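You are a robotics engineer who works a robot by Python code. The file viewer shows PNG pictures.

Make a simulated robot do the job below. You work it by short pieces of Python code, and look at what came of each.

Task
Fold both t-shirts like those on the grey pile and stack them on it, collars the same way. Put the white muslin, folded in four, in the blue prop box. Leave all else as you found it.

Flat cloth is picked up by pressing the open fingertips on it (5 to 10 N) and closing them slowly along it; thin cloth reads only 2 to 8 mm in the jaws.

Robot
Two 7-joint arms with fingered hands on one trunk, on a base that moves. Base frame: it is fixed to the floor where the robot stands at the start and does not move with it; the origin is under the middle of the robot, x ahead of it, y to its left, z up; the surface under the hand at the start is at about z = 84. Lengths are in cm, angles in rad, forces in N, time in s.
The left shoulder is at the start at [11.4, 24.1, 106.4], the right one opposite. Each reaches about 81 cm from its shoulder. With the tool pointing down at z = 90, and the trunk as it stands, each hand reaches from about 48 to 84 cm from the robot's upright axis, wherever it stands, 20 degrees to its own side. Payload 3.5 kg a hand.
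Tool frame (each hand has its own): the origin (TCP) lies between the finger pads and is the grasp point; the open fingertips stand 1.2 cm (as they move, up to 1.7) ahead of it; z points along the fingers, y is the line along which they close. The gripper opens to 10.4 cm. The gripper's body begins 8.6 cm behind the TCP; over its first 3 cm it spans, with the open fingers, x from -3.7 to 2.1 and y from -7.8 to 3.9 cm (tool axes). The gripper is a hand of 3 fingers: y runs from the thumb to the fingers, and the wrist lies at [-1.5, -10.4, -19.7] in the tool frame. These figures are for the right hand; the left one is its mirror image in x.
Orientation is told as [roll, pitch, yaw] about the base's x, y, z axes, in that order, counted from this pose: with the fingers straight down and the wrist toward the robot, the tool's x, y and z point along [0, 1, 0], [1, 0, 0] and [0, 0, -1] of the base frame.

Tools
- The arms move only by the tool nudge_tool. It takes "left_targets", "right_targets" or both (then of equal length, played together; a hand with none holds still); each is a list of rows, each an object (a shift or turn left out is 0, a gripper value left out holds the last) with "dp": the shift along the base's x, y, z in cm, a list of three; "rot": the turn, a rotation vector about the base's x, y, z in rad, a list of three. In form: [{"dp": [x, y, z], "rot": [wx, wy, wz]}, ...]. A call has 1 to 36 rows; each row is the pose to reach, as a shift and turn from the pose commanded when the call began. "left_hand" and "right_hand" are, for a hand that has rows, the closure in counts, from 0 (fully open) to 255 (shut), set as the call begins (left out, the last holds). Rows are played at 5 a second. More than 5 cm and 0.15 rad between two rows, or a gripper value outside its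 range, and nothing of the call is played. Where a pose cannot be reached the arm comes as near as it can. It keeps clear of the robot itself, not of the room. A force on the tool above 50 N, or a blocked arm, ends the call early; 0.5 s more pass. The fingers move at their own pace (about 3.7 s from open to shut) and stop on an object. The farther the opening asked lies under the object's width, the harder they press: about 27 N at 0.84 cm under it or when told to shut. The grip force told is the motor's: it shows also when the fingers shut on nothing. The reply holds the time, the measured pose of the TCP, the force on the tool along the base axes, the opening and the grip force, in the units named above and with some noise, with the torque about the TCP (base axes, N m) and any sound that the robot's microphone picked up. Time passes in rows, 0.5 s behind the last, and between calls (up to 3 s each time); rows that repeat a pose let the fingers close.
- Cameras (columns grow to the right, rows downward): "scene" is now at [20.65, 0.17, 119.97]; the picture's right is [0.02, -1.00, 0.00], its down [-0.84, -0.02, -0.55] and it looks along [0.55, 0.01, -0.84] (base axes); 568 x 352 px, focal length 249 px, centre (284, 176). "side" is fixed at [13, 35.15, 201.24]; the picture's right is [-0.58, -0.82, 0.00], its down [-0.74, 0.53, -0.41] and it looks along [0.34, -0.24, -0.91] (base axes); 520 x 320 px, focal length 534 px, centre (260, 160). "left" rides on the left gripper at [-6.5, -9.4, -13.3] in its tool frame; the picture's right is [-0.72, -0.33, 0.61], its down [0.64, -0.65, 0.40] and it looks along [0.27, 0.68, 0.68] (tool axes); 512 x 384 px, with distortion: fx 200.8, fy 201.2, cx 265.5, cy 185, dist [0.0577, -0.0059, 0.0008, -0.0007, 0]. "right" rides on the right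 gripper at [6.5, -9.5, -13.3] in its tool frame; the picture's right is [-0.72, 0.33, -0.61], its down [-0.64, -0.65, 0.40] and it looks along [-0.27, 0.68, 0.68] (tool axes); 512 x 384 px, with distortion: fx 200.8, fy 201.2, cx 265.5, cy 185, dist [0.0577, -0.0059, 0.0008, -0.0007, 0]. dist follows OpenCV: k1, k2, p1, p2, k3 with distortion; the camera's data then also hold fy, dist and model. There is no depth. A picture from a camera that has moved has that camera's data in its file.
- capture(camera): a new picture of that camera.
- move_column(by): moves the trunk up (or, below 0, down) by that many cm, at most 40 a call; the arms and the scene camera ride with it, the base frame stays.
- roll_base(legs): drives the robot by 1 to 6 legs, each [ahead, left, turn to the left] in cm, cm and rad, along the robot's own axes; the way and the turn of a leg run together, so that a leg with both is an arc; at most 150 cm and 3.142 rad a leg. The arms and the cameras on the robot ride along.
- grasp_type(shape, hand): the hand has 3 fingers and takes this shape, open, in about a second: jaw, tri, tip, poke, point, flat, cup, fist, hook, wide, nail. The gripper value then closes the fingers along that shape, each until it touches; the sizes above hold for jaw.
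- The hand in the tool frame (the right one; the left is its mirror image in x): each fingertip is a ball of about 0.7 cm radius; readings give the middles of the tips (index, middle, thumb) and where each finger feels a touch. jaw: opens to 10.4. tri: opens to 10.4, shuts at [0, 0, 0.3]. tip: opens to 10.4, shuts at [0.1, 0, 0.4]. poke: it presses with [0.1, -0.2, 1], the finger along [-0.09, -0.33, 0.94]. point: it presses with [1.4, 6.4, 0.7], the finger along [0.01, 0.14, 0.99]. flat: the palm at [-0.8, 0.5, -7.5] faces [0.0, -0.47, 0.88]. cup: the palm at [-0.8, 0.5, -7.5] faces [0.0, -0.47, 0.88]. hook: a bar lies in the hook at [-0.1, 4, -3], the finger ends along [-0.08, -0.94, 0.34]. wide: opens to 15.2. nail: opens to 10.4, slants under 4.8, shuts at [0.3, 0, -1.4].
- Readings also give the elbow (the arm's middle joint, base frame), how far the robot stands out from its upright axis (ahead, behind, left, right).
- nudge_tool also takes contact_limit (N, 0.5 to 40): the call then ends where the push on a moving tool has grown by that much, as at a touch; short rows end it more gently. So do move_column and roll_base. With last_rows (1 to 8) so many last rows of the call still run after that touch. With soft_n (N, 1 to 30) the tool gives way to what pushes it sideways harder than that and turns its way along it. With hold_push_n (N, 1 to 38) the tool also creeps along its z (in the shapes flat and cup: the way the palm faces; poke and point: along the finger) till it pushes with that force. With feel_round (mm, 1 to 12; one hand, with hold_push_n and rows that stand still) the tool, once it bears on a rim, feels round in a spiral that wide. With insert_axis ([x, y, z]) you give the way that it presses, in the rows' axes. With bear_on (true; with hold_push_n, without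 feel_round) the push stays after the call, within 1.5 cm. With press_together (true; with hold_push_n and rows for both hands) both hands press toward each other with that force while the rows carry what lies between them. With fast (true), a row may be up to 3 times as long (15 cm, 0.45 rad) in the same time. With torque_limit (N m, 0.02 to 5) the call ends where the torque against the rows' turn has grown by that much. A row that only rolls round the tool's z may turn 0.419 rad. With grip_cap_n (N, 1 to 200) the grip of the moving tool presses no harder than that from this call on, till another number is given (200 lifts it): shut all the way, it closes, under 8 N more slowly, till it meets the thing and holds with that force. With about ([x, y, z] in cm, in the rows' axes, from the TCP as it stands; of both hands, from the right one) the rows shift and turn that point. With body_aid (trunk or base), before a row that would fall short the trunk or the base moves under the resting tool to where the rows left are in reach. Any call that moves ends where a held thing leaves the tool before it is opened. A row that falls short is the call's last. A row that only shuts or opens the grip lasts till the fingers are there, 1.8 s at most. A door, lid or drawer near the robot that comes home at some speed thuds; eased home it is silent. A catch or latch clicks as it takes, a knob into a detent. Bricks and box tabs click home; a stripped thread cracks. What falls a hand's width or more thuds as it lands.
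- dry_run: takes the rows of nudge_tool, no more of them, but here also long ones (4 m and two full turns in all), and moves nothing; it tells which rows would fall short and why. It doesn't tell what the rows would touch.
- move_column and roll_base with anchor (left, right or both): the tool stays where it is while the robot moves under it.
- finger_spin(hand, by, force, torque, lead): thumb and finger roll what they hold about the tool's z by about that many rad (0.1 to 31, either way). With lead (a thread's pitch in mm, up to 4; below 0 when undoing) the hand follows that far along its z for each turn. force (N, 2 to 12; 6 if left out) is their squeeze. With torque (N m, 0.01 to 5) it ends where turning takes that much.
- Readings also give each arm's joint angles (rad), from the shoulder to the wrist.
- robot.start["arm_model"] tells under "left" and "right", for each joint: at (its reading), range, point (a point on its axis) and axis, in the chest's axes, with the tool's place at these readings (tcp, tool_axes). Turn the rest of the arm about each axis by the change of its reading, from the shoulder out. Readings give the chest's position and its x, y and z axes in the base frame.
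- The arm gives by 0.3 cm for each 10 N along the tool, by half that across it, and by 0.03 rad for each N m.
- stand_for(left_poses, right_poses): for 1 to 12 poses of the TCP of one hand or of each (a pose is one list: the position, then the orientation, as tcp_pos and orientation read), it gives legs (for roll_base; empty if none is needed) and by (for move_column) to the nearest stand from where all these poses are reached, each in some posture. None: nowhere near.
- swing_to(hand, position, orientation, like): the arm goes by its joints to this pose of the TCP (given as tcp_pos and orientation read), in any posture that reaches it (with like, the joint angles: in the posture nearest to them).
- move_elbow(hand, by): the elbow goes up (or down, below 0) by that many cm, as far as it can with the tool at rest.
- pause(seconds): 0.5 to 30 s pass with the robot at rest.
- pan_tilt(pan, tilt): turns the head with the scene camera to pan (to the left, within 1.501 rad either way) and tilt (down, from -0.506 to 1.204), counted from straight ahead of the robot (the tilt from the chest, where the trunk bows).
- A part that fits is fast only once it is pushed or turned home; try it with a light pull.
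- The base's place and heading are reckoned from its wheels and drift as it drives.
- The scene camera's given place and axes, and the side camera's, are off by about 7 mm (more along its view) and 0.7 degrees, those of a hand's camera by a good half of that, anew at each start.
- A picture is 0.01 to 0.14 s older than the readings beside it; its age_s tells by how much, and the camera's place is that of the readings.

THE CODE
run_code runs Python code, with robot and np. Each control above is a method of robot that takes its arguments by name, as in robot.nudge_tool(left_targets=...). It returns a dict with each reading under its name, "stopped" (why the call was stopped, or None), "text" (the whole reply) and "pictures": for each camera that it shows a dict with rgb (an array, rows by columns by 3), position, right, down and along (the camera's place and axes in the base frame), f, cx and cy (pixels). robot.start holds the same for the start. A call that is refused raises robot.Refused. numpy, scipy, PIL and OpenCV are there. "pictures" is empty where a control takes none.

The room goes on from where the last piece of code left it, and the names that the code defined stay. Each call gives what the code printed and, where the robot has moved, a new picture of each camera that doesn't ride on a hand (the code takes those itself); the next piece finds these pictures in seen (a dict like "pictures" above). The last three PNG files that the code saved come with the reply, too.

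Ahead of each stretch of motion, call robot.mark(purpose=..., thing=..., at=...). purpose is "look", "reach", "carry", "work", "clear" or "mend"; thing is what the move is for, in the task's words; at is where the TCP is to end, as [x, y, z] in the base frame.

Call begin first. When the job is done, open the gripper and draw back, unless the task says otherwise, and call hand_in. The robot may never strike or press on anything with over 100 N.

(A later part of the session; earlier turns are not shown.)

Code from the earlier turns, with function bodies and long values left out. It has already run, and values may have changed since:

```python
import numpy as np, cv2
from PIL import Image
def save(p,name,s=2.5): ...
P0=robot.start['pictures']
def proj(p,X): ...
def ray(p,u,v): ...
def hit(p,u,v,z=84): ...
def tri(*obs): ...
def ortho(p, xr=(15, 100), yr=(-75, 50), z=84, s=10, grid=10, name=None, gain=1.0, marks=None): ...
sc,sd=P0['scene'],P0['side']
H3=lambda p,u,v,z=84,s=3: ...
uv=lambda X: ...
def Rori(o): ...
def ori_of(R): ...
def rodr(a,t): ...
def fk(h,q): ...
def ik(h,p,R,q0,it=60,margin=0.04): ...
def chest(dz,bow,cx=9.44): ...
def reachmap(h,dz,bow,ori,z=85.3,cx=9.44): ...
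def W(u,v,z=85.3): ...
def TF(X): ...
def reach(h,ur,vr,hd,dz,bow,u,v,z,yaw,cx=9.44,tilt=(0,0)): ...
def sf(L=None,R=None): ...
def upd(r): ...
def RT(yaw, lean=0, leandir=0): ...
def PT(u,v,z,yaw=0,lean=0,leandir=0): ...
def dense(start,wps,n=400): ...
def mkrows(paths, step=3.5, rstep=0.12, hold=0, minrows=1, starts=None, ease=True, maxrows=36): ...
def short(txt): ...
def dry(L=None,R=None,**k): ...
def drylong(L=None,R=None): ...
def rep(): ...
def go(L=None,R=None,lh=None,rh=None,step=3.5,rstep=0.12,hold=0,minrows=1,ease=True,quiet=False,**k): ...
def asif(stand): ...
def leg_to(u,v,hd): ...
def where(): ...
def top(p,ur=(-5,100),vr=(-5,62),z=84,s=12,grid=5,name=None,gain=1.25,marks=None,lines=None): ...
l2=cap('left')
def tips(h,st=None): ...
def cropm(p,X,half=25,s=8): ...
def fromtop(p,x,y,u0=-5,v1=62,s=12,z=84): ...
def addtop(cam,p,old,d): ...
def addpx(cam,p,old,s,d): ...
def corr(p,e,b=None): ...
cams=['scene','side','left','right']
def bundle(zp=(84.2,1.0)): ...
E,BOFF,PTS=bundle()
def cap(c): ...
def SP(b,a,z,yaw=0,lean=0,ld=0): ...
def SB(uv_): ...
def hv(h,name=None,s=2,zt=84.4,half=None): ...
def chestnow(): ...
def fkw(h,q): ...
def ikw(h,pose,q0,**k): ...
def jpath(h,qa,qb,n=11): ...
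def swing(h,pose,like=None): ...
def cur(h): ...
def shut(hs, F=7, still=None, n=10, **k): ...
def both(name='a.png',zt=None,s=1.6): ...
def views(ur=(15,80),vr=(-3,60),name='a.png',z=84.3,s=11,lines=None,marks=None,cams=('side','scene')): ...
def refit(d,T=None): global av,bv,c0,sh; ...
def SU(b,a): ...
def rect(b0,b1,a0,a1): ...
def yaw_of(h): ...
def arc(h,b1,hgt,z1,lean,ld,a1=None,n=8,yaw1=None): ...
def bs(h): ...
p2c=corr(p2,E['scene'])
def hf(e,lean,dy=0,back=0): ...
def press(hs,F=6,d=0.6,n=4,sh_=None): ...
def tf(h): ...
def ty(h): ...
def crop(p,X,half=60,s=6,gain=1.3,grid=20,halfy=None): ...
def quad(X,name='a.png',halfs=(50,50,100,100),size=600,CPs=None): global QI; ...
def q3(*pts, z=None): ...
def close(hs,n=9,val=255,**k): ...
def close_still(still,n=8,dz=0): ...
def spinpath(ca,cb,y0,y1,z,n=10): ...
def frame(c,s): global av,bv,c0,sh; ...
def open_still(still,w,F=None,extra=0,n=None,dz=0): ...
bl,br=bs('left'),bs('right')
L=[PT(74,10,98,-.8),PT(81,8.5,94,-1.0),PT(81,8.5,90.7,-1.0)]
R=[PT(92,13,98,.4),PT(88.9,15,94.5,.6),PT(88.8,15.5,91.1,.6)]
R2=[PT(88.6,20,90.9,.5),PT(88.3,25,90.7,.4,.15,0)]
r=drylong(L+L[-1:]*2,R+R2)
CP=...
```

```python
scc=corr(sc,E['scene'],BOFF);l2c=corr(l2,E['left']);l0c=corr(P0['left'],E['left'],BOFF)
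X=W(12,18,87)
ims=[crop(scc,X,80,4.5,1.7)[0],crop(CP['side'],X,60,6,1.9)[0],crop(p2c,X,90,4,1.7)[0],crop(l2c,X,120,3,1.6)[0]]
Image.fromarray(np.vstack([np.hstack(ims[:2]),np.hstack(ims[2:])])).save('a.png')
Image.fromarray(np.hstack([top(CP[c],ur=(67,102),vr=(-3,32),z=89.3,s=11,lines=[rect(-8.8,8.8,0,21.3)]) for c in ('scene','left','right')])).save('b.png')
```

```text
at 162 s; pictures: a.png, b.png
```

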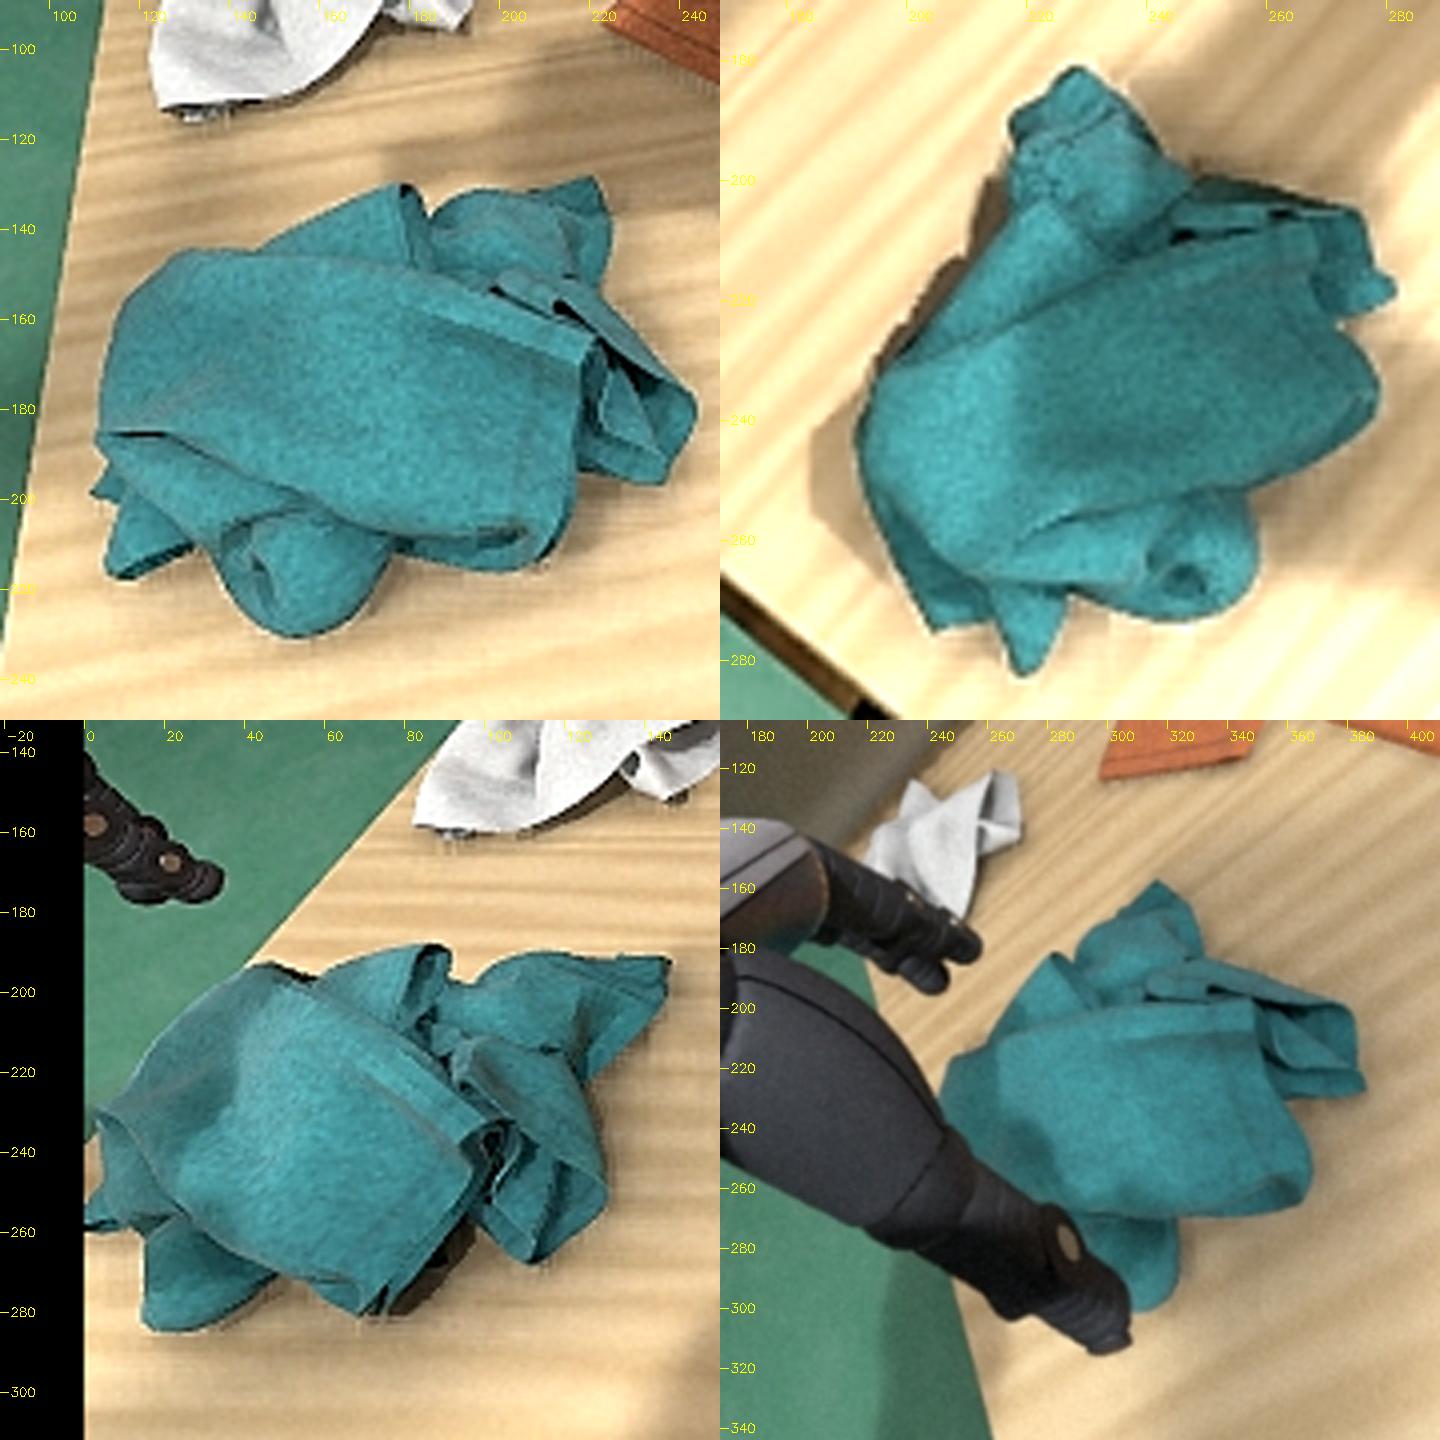

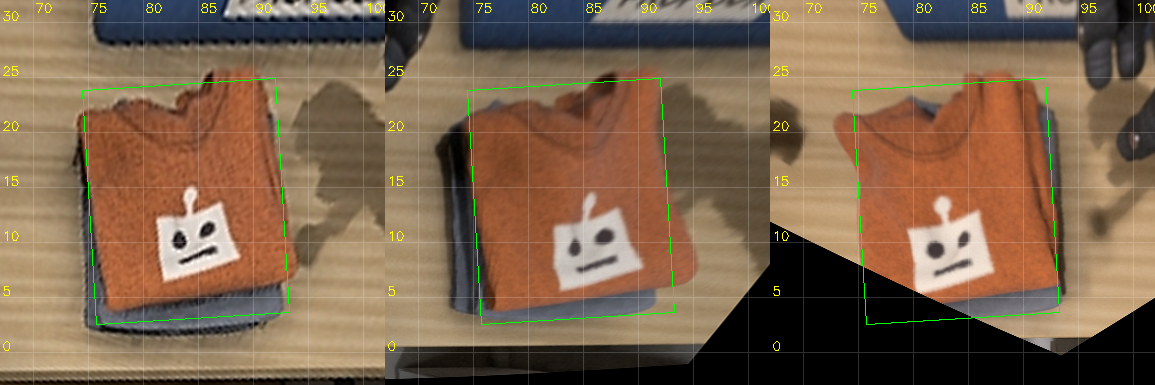

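```python
robot.mark(purpose='work',thing='smooth the folded orange t-shirt',at=[float(a) for a in W(77,25,90.6)])
R=[PT(91,11,97,.6),PT(88,10,94,.8),PT(88,10,90.75,.8)]
L=[PT(72,13,98,-.5),PT(77.6,14,94.5,-.4),PT(77.6,14.5,90.9,-.4)]
L2=[PT(77.3,19,90.7,-.4),PT(77,24.8,90.5,-.4,.1,0)]
r=drylong(L+L2,R+R[-1:]*2)
if 'every row' in r['text']:
    go(L,R,lh=200,step=2.5,quiet=True)
    go(L2,None,step=1.2)
    robot.mark(purpose='clear',thing='folded orange t-shirt',at=[float(a) for a in W(58,12,102)])
    go([PT(76.7,24.3,94,-.4,.1,0),PT(60,13,103,-.7)],[PT(88.5,10,94.5,.8),PT(97,7,103,.3)],quiet=True)
    CP={c:cap(c) for c in cams};quad(W(84,14,89.5),halfs=(55,60,110,130),size=600)
    Image.fromarray(np.hstack([top(CP[c],ur=(67,102),vr=(-3,32),z=90,s=11,lines=[rect(-8.8,8.8,0,21.3)]) for c in ('side','scene','left','right')])).save('b.png')
```

```text
every row is in reach
left uvz [77.  24.7 90.5] rpy [ 0.03 -0.09 -0.4 ] F [-1.3, -0.1, 0.4] w 2.37 gF 0.0 q [ 1.44  0.21 -1.68  1.15  0.71 -0.96  1.17] elb [ 46.   3. 116.]
right uvz [88.  10.1 90.7] rpy [0.   0.   0.79] F [-0.5, -0.4, 0.9] w 1.87 gF 1.6 q [ 1.36  0.61 -1.53  1.48  1.52 -0.78 -0.31] elb [109. -21. 116.]
t 166.9 stopped None
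  > left joints allow a turn about the tool's z of: [0.524, -0.873]
at 169 s; pictures: scene, side, a.png, b.png
```

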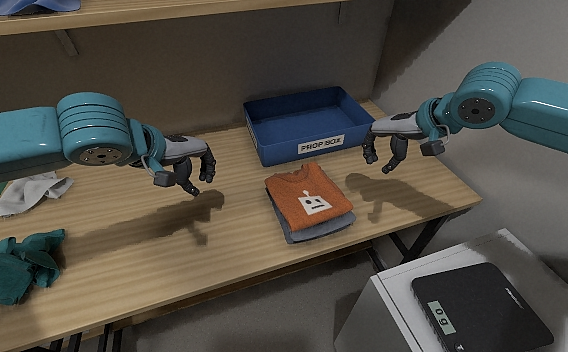

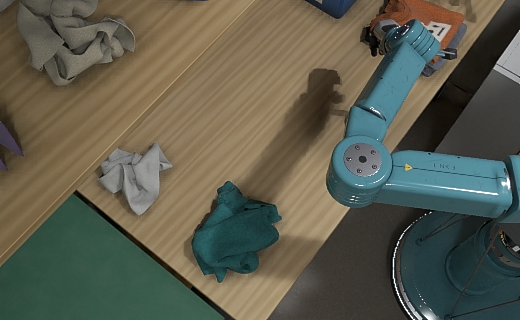

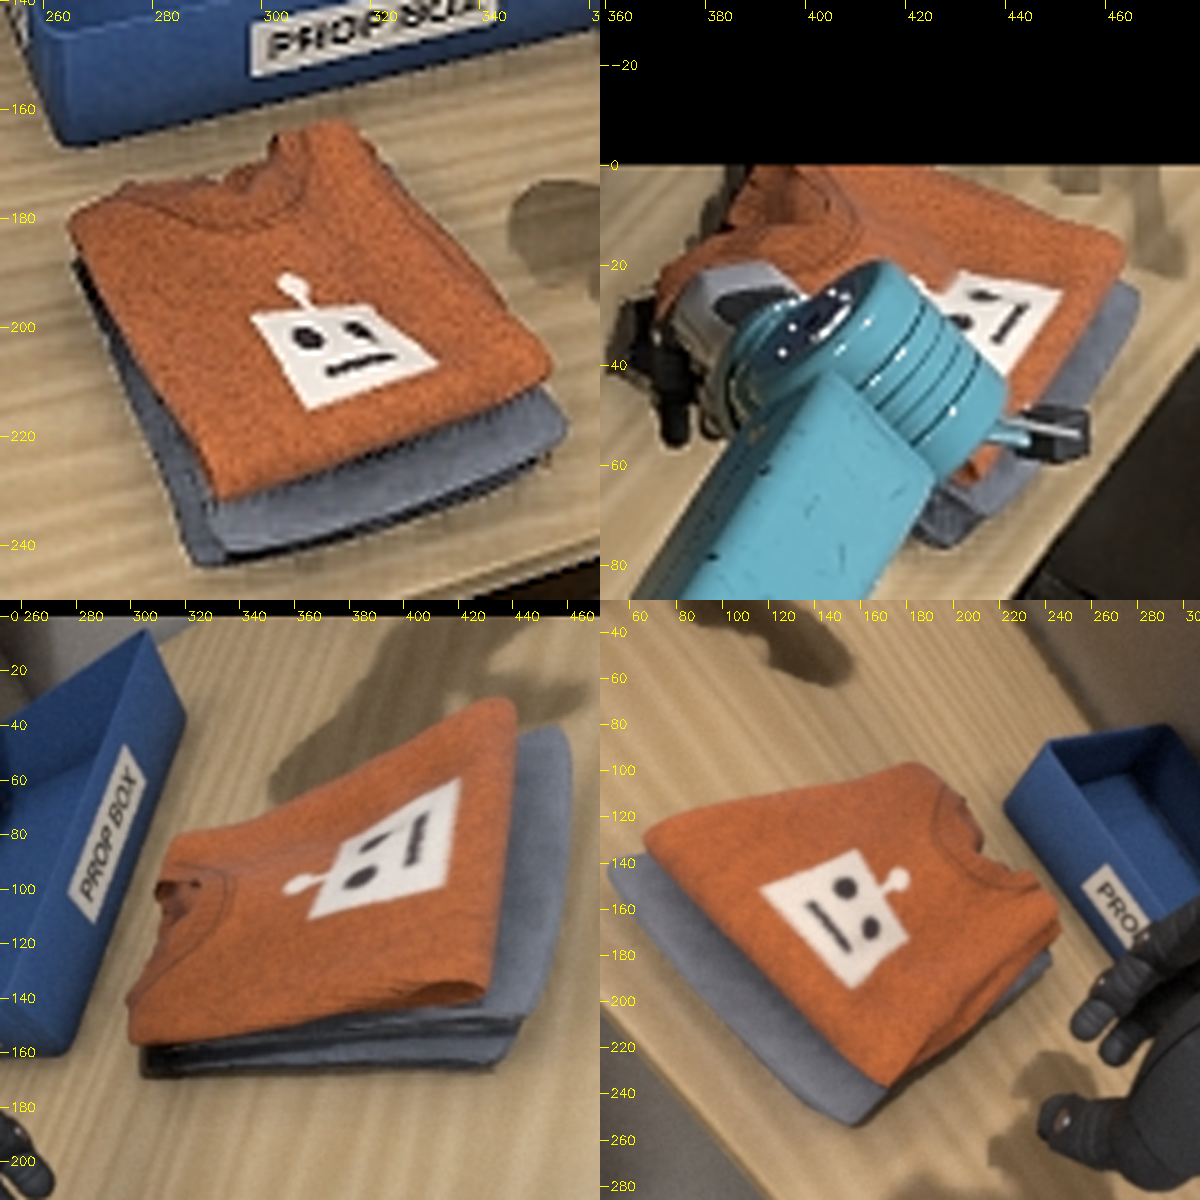

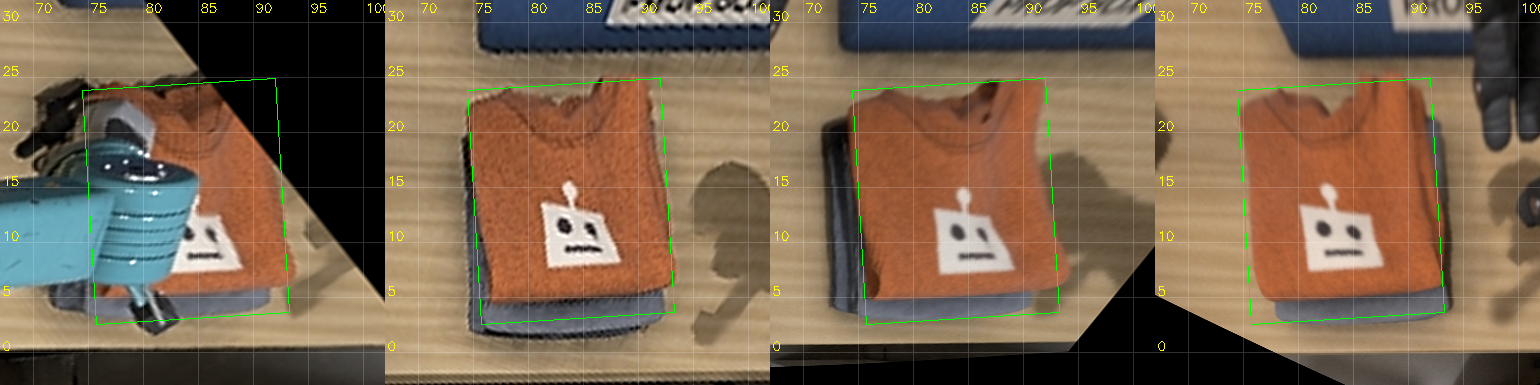

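```python
robot.mark(purpose='reach',thing='teal t-shirt',at=[float(a) for a in W(19,16,91)])
lg=leg_to(22,-35,0);print(lg)
upd(robot.roll_base(legs=[lg]));rep();where()
CP={c:cap(c) for c in cams};quad(W(14,17,87),halfs=(55,60,120,110),size=750)
```

```text
[-3.09, 40.49, 0.3035]
left uvz [  4.1  12.7 102.9] rpy [ 0.   -0.   -0.39] F [-0.2, -0.6, -0.4] w 2.37 gF 0.1 q [ 1.69  0.97 -1.63  2.12  1.06 -1.08  0.89] elb [-25. -11. 124.]
right uvz [ 41.2  18.1 103. ] rpy [-0.   -0.01  0.61] F [-0.6, -0.7, 0.7] w 2.27 gF 0.0 q [ 1.6   0.93 -1.51  1.83  1.32 -0.96  0.35] elb [ 68.  -9. 122.]
t 172.2 stopped None
robot u,v,hd [ 21.8 -35.7] 0.003 chest [-0.69, -3.32, 123.91] [0.9535, 0.2835, -0.1024] out [59.0, 24.0, 54.0, 53.0]
at 172 s; pictures: scene, side, a.png
```

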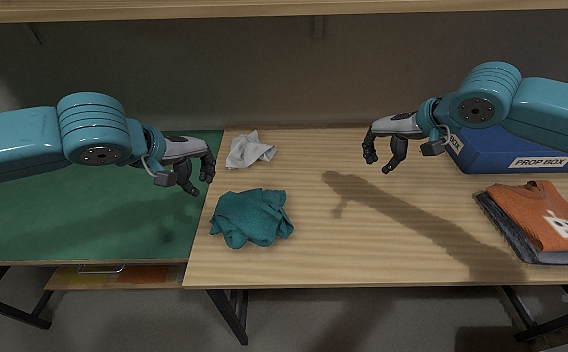

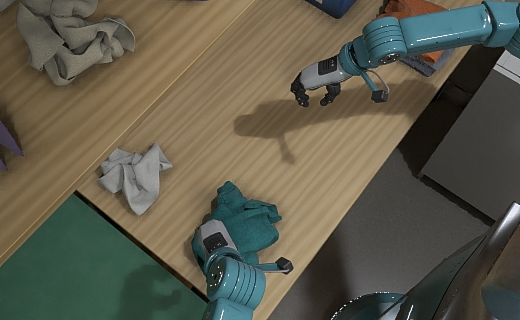

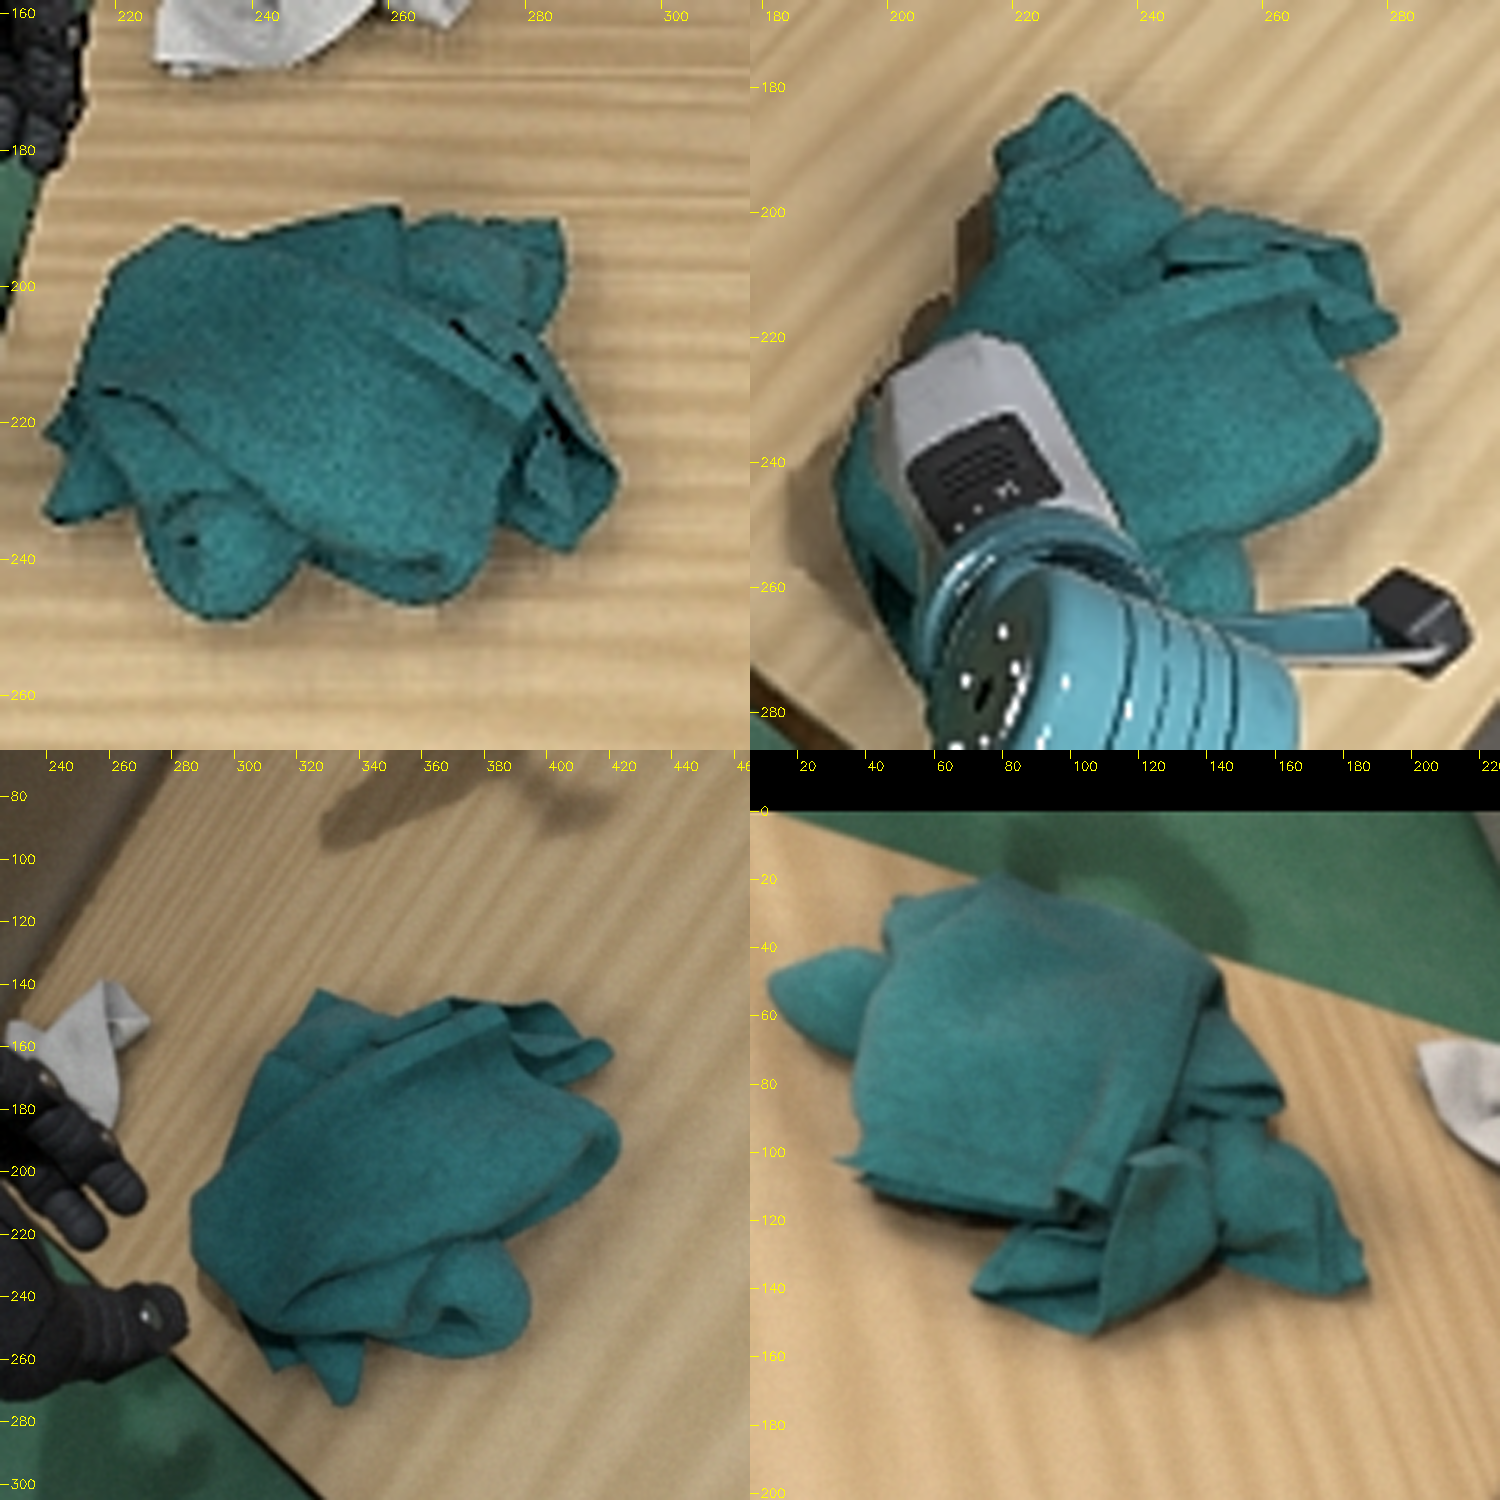

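```python
print('near hem corner',q3((835,1160),(440,570),(1365,440),(600,1140)))
print('pleat',q3((1085,1210),(530,415),(1312,285),(505,1020)))
print('tip right',q3((970,1293),(566,550),(1398,328),(612,1053)))
print('far right',q3((1368,1280),(557,221),(1068,95),(320,990)))
def avg(c,n=5):
    ps=[cap(c) for _ in range(n)];p=dict(ps[-1]);p['rgb']=np.mean([q['rgb'] for q in ps],0).astype(np.uint8);return p
def sharp(im,a=1.0,sg=6):
    return np.clip(im.astype(float)*(1+a)-a*cv2.GaussianBlur(im,(0,0),sg),0,255).astype(np.uint8)
pr=avg('right')
Image.fromarray(sharp(crop(pr,W(17,18,87),95,8,1.7,halfy=75)[0])).save('a.png')
```

```text
near hem corner (array([17.1,  8.8, 86.8]), array([0.54, 0.37, 0.54, 0.24]))
pleat (array([20.1, 13.8, 88.8]), array([0.15, 0.26, 0.24, 0.18]))
tip right (array([21.4, 10.7, 85.2]), array([0.1 , 0.37, 0.55, 0.19]))
far right (array([21. , 25.9, 85.7]), array([0.06, 0.24, 0.4 , 0.19]))
at 172 s; pictures: a.png
```

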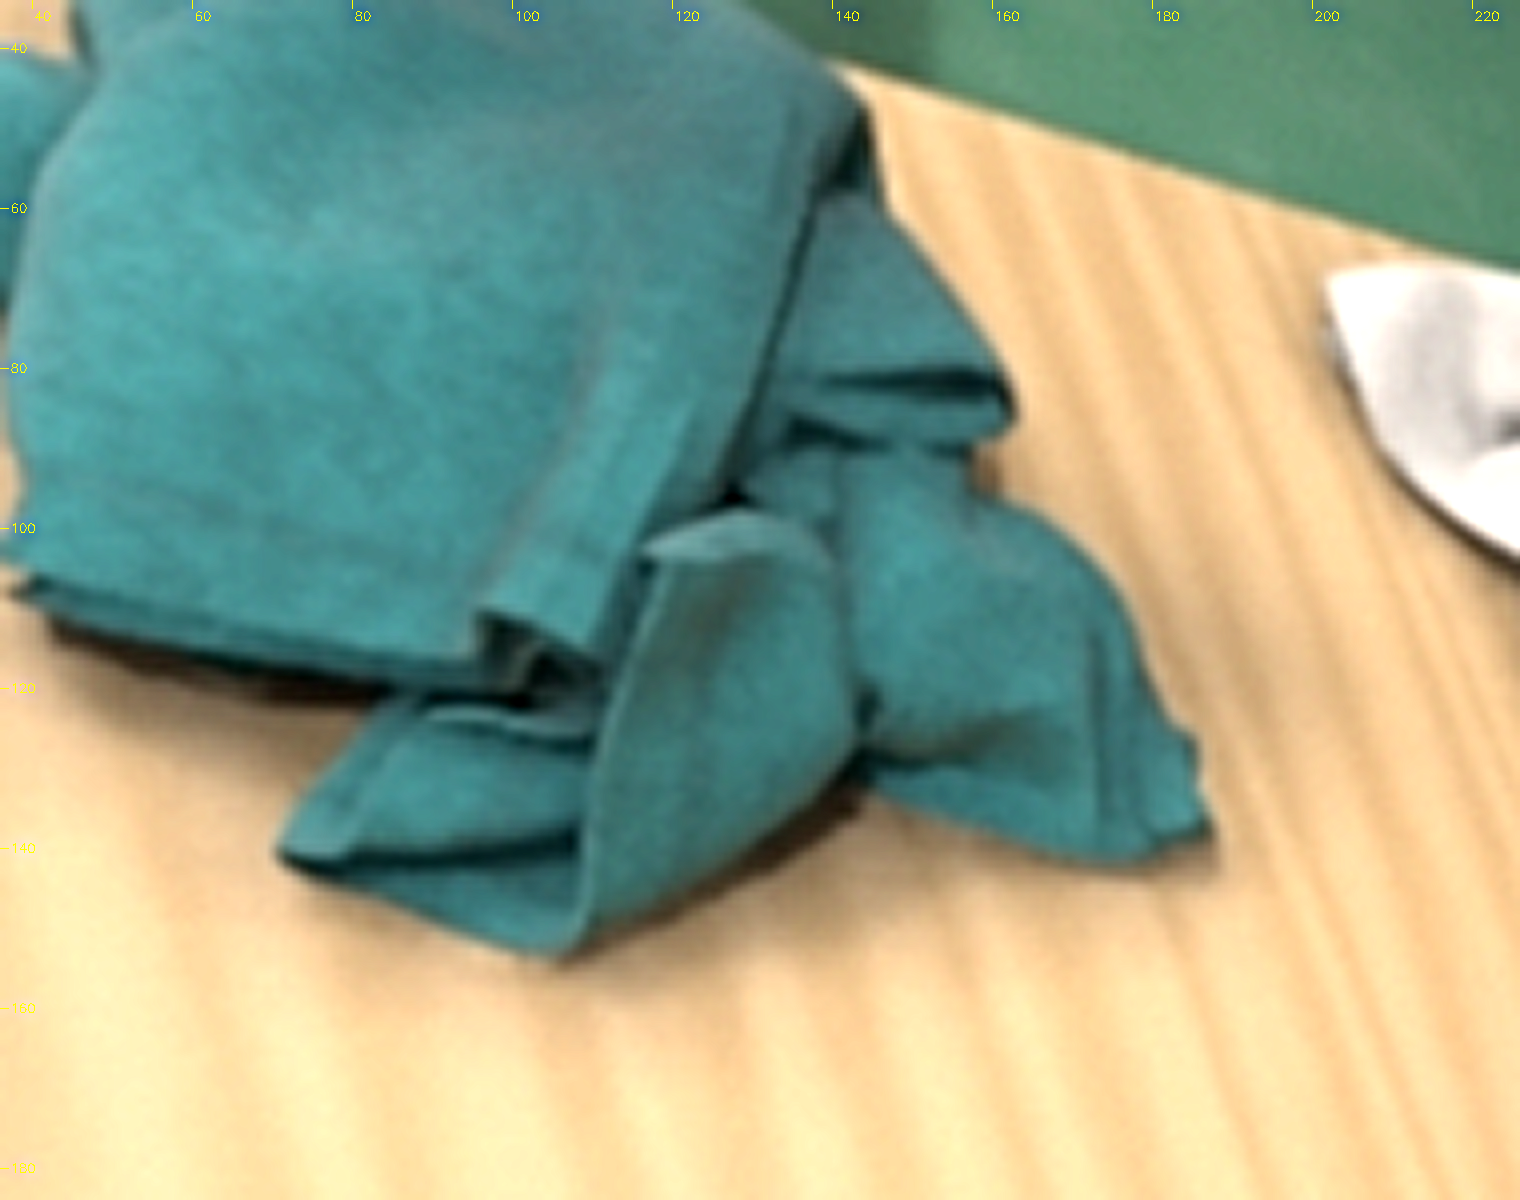

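```python
Eg=np.array([18.5,11.1]);nin=np.array([-.86,.51]);yr=1.03
def eg(d,z,l=.6): return PT(*(Eg+d*nin),z,yr,l,yr)
R=[PT(30,11,96,.9,.3,yr),eg(-2.5,89.5),eg(-.5,87.4),eg(2.2,87.0)]
r=dry(None,R,step=2.5)
if 'every row' in r['text']:
    go(None,R[:3],rh=160,step=2.5)
    CP={c:cap(c) for c in cams};quad(W(18,12,87),halfs=(45,45,90,110),size=600)
```

```text
16 rows: every row is in reach
left uvz [  4.1  12.7 102.9] rpy [ 0.   -0.   -0.39] F [0.0, -0.6, 0.1] w 2.37 gF 0.1 q [ 1.69  0.97 -1.63  2.12  1.06 -1.08  0.89] elb [-25. -11. 124.]
right uvz [19.1 10.8 87.4] rpy [ 0.   -0.6   1.03] F [-2.7, -0.3, -1.1] w 3.8 gF 0.1 q [ 0.83  0.59 -1.36  1.74  0.33 -0.18  0.54] elb [ 60. -12. 104.]
t 176.4 stopped None
  > right joints allow a turn about the tool's z of: [1.222, -4.887]
at 176 s; pictures: scene, side, a.png
```

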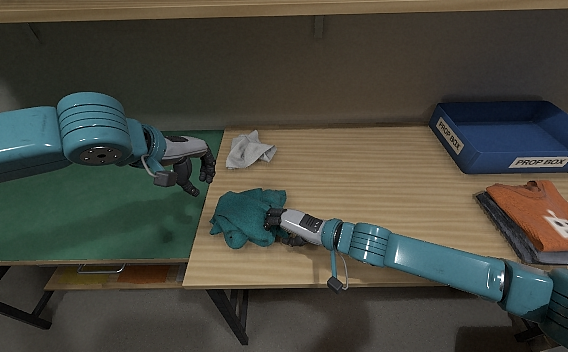

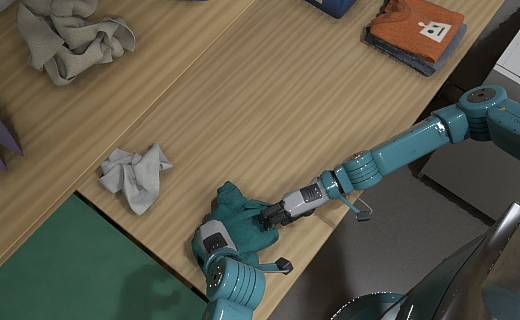

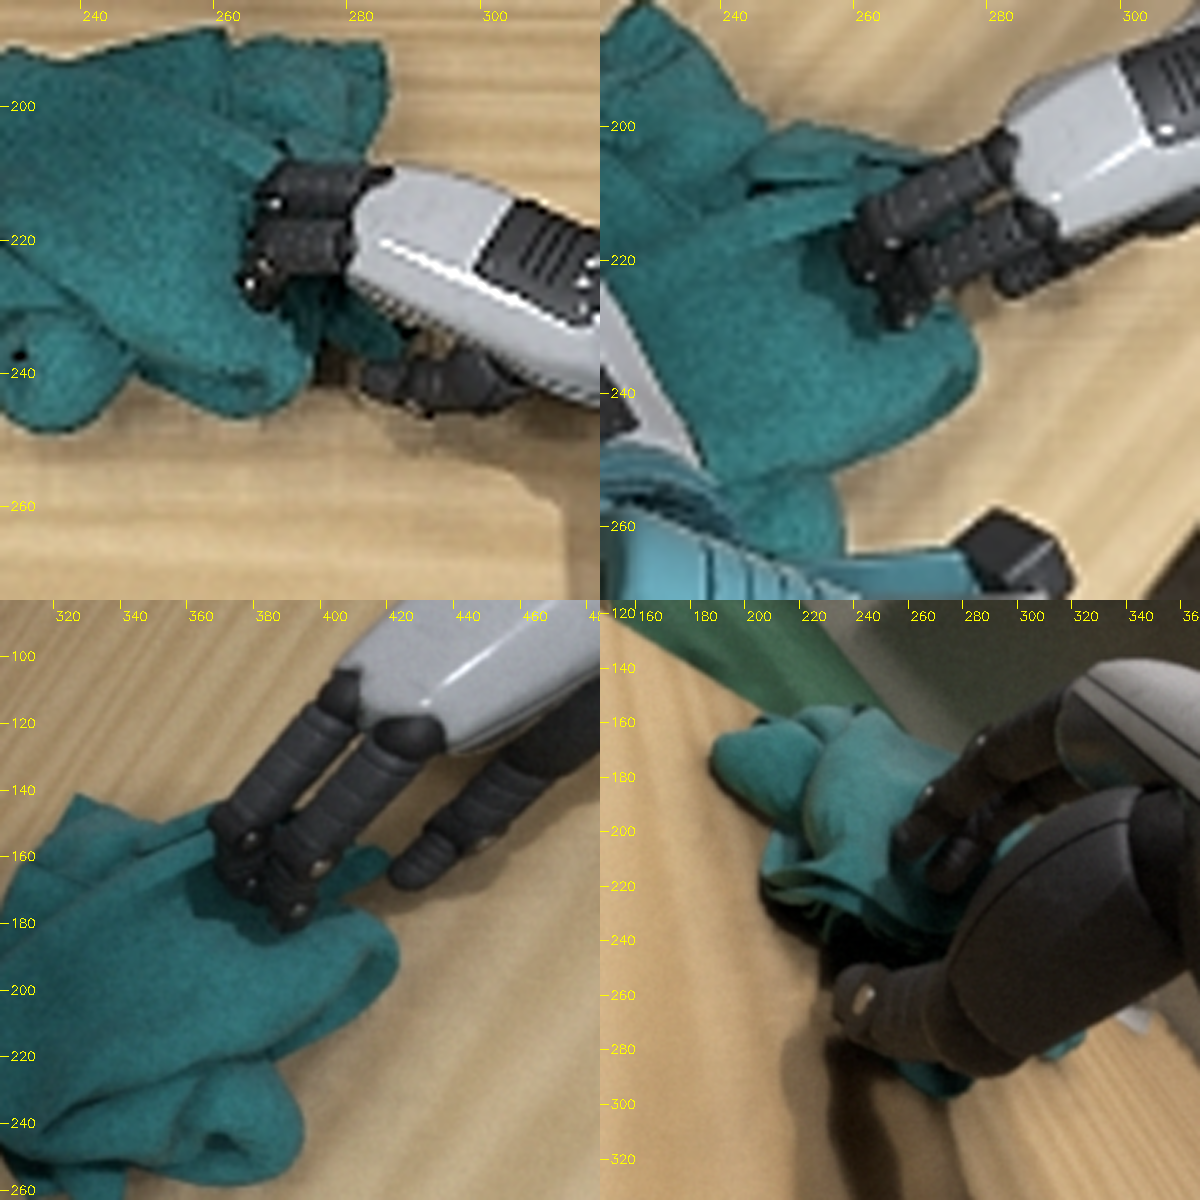

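```python
go(None,[eg(0,88.3,.8),eg(1.5,88.3,.85),eg(3.0,88.2,.85)],rh=120,step=1.0,quiet=True)
im1=hv('right',zt=None,s=1.6)
close(['right'],n=11);rep()
Image.fromarray(np.hstack([im1,hv('right',zt=None,s=1.6)])).save('a.png')
```

```text
left uvz [  4.1  12.7 102.9] rpy [ 0.   -0.   -0.39] F [0.1, -0.2, 0.1] w 2.37 gF 0.1 q [ 1.69  0.97 -1.63  2.12  1.06 -1.08  0.89] elb [-25. -11. 124.]
right uvz [15.9 12.6 88.2] rpy [-0.   -0.85  1.03] F [-4.3, -1.5, -1.2] w 0.0 gF 27.2 q [ 0.65  0.45 -1.17  1.54  0.21  0.1   0.47] elb [ 57. -14. 100.]
t 182.9 stopped None
  > left_mean force: [0.08, -0.31, 0.09]
  > right_mean force: [-4.31, -1.42, -1.3]
  > right joints allow a turn about the tool's z of: [0.873, -4.712]
at 183 s; pictures: scene, side, a.png
```

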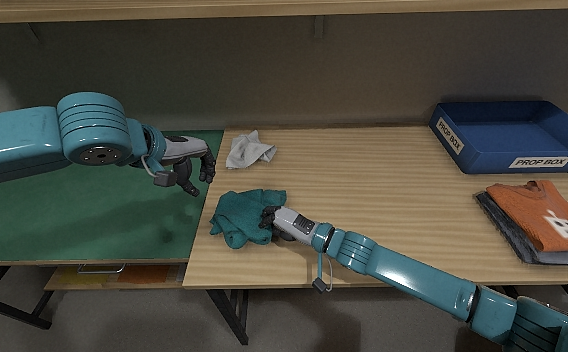

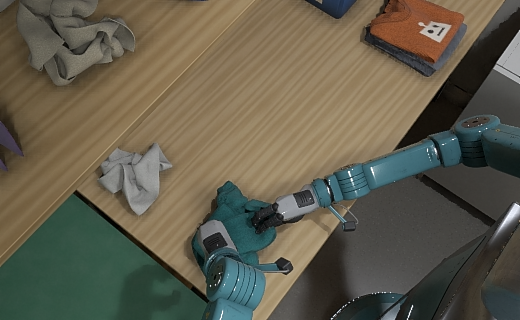

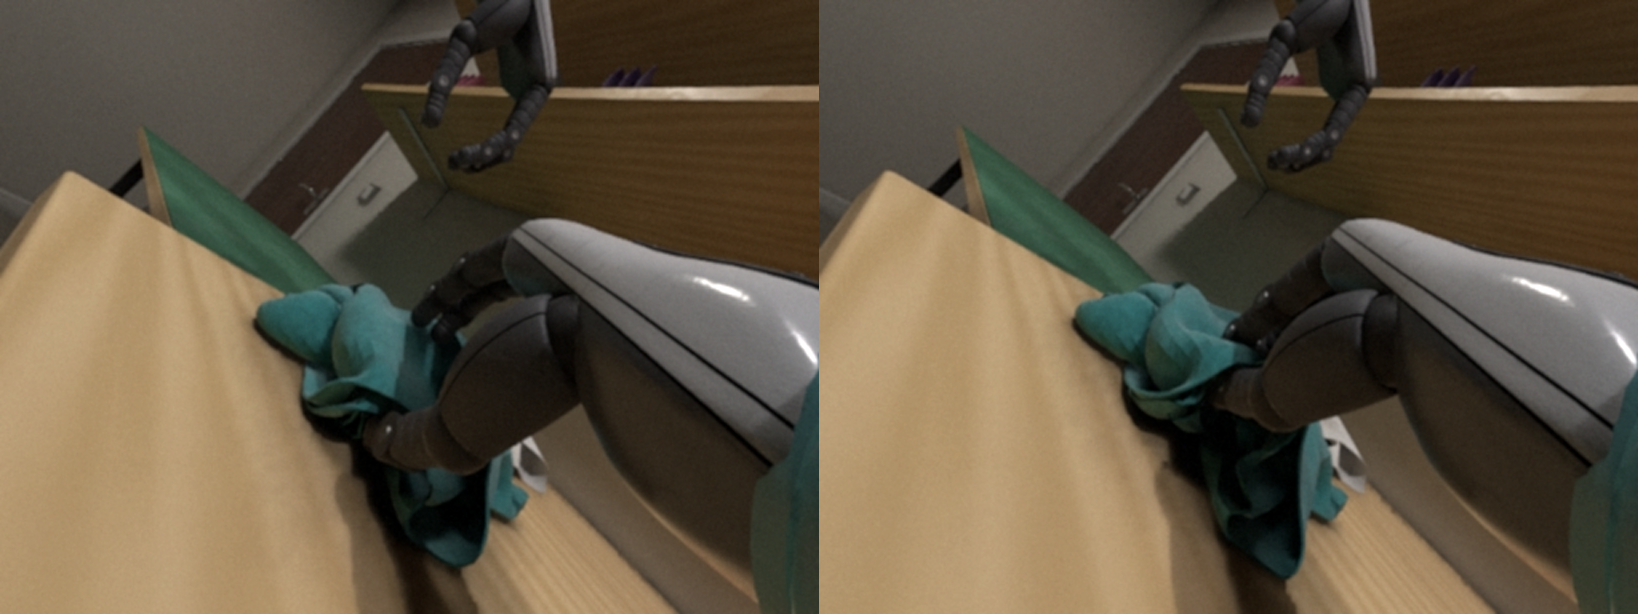

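```python
robot.mark(purpose='work',thing='shake out teal t-shirt',at=[float(a) for a in W(36,12,132)])
R=[PT(18,12.5,95,yr,.85,yr),PT(25,12,112,.9,.8,.9),PT(36,12,132,.7,.8,.7)]
r=dry(None,R,step=2.6)
if 'every row' in r['text']:
    go(None,R,step=2.6)
    CP={c:cap(c) for c in cams};save(CP['scene'],'a.png',2.5);both('b.png')
```

```text
23 rows: every row is in reach
left uvz [  4.1  12.7 102.9] rpy [ 0.   -0.   -0.39] F [0.4, -0.1, -0.5] w 2.37 gF 0.2 q [ 1.69  0.97 -1.63  2.12  1.06 -1.08  0.89] elb [-25. -11. 124.]
right uvz [ 36.  12. 132.] rpy [-0.  -0.8  0.7] F [-3.8, 0.5, -3.1] w 0.0 gF 27.2 q [ 1.57  1.12 -0.86  2.24  1.22 -0.8   0.63] elb [ 72. -14. 124.]
t 188.1 stopped None
  > right joints allow a turn about the tool's z of: [2.269, -3.491]
at 191 s; pictures: scene, side, a.png, b.png
```

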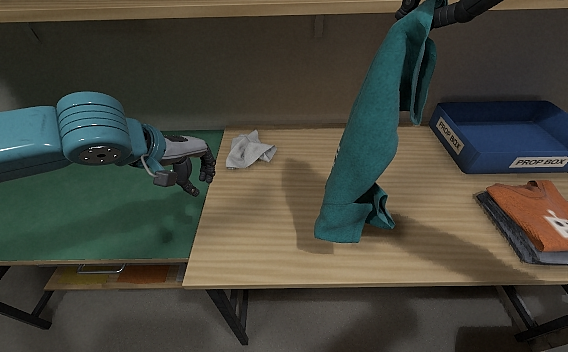

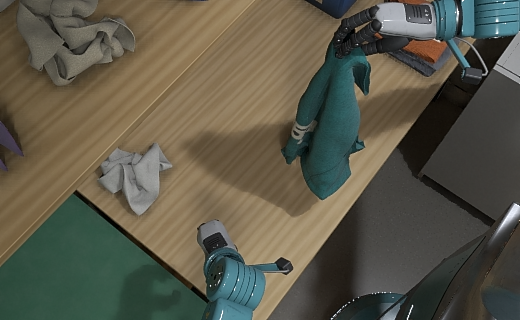

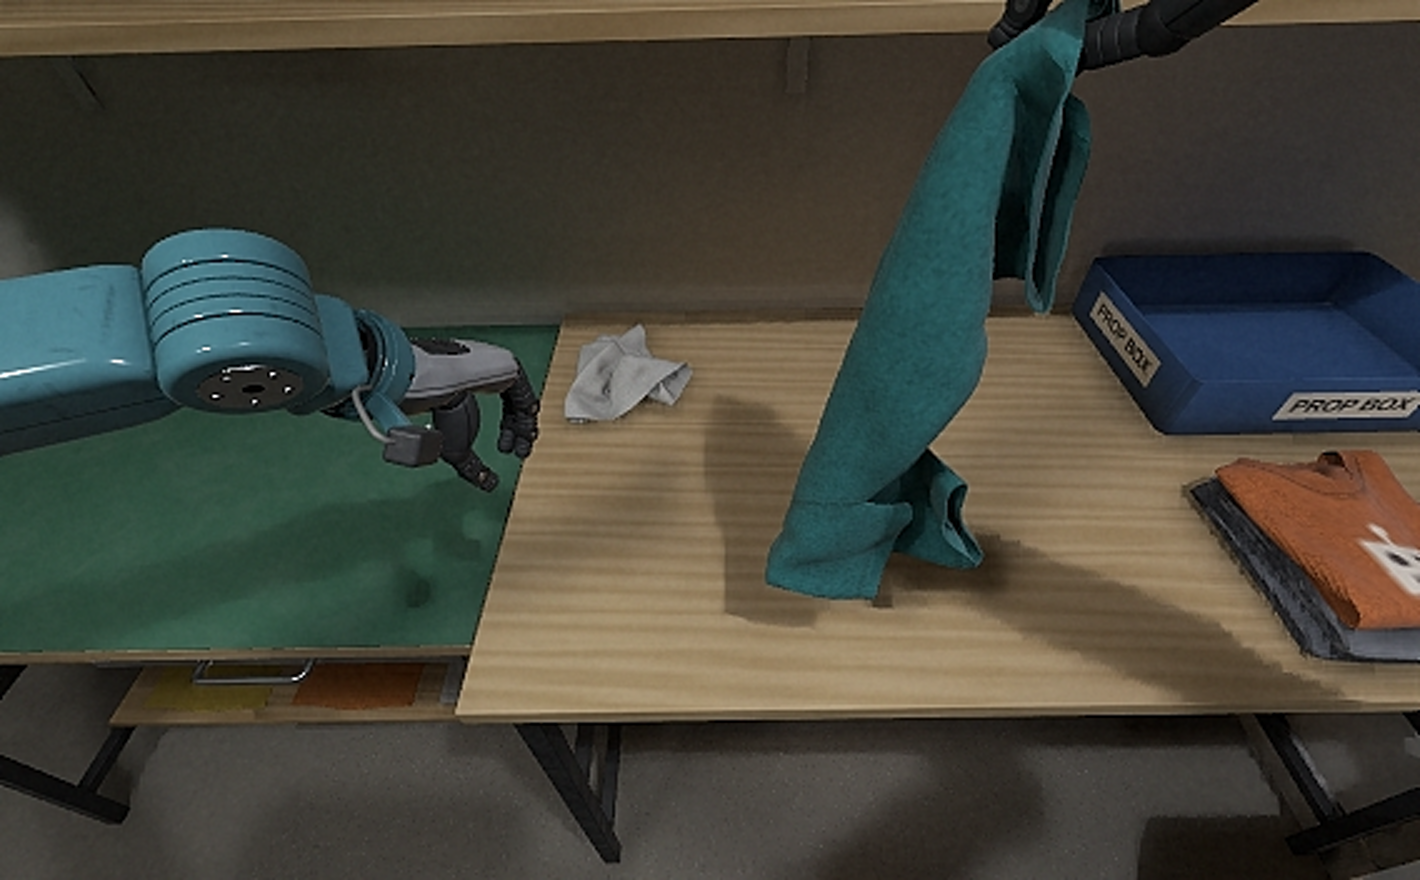

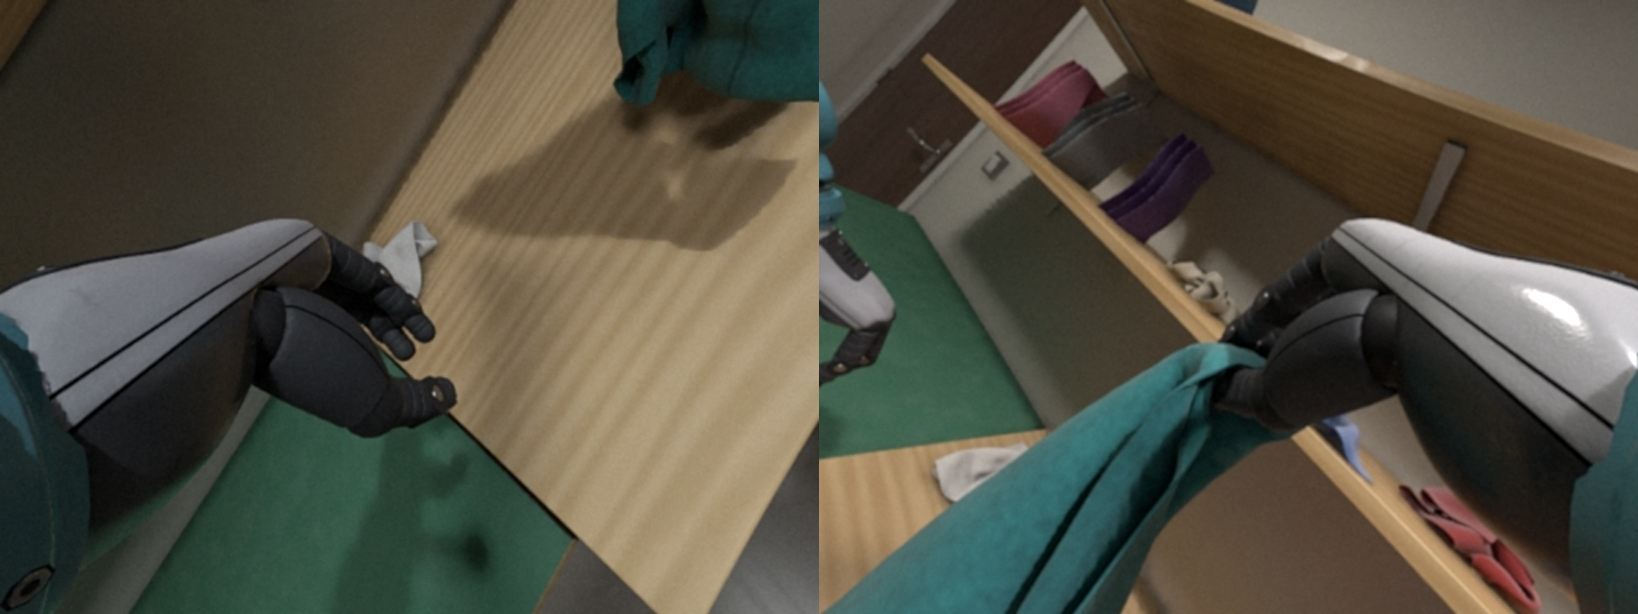

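```python
CP={c:avg(c,4) for c in cams}
a=sharp(crop(CP['scene'],W(36,12,112),90,4.5,1.8,halfy=135)[0],.8,4);b=sharp(crop(CP['side'],W(36,12,112),70,6,1.8,halfy=101)[0],.8,4)
Image.fromarray(np.hstack([a[:1200],b[:1200]])).save('a.png')
Image.fromarray(sharp(cv2.resize(np.clip(CP['right']['rgb'][180:,:330]*1.9,0,255).astype(np.uint8),None,fx=3.5,fy=3.5,interpolation=cv2.INTER_CUBIC),.8,4)).save('b.png')
```

```text
at 191 s; pictures: a.png, b.png
```

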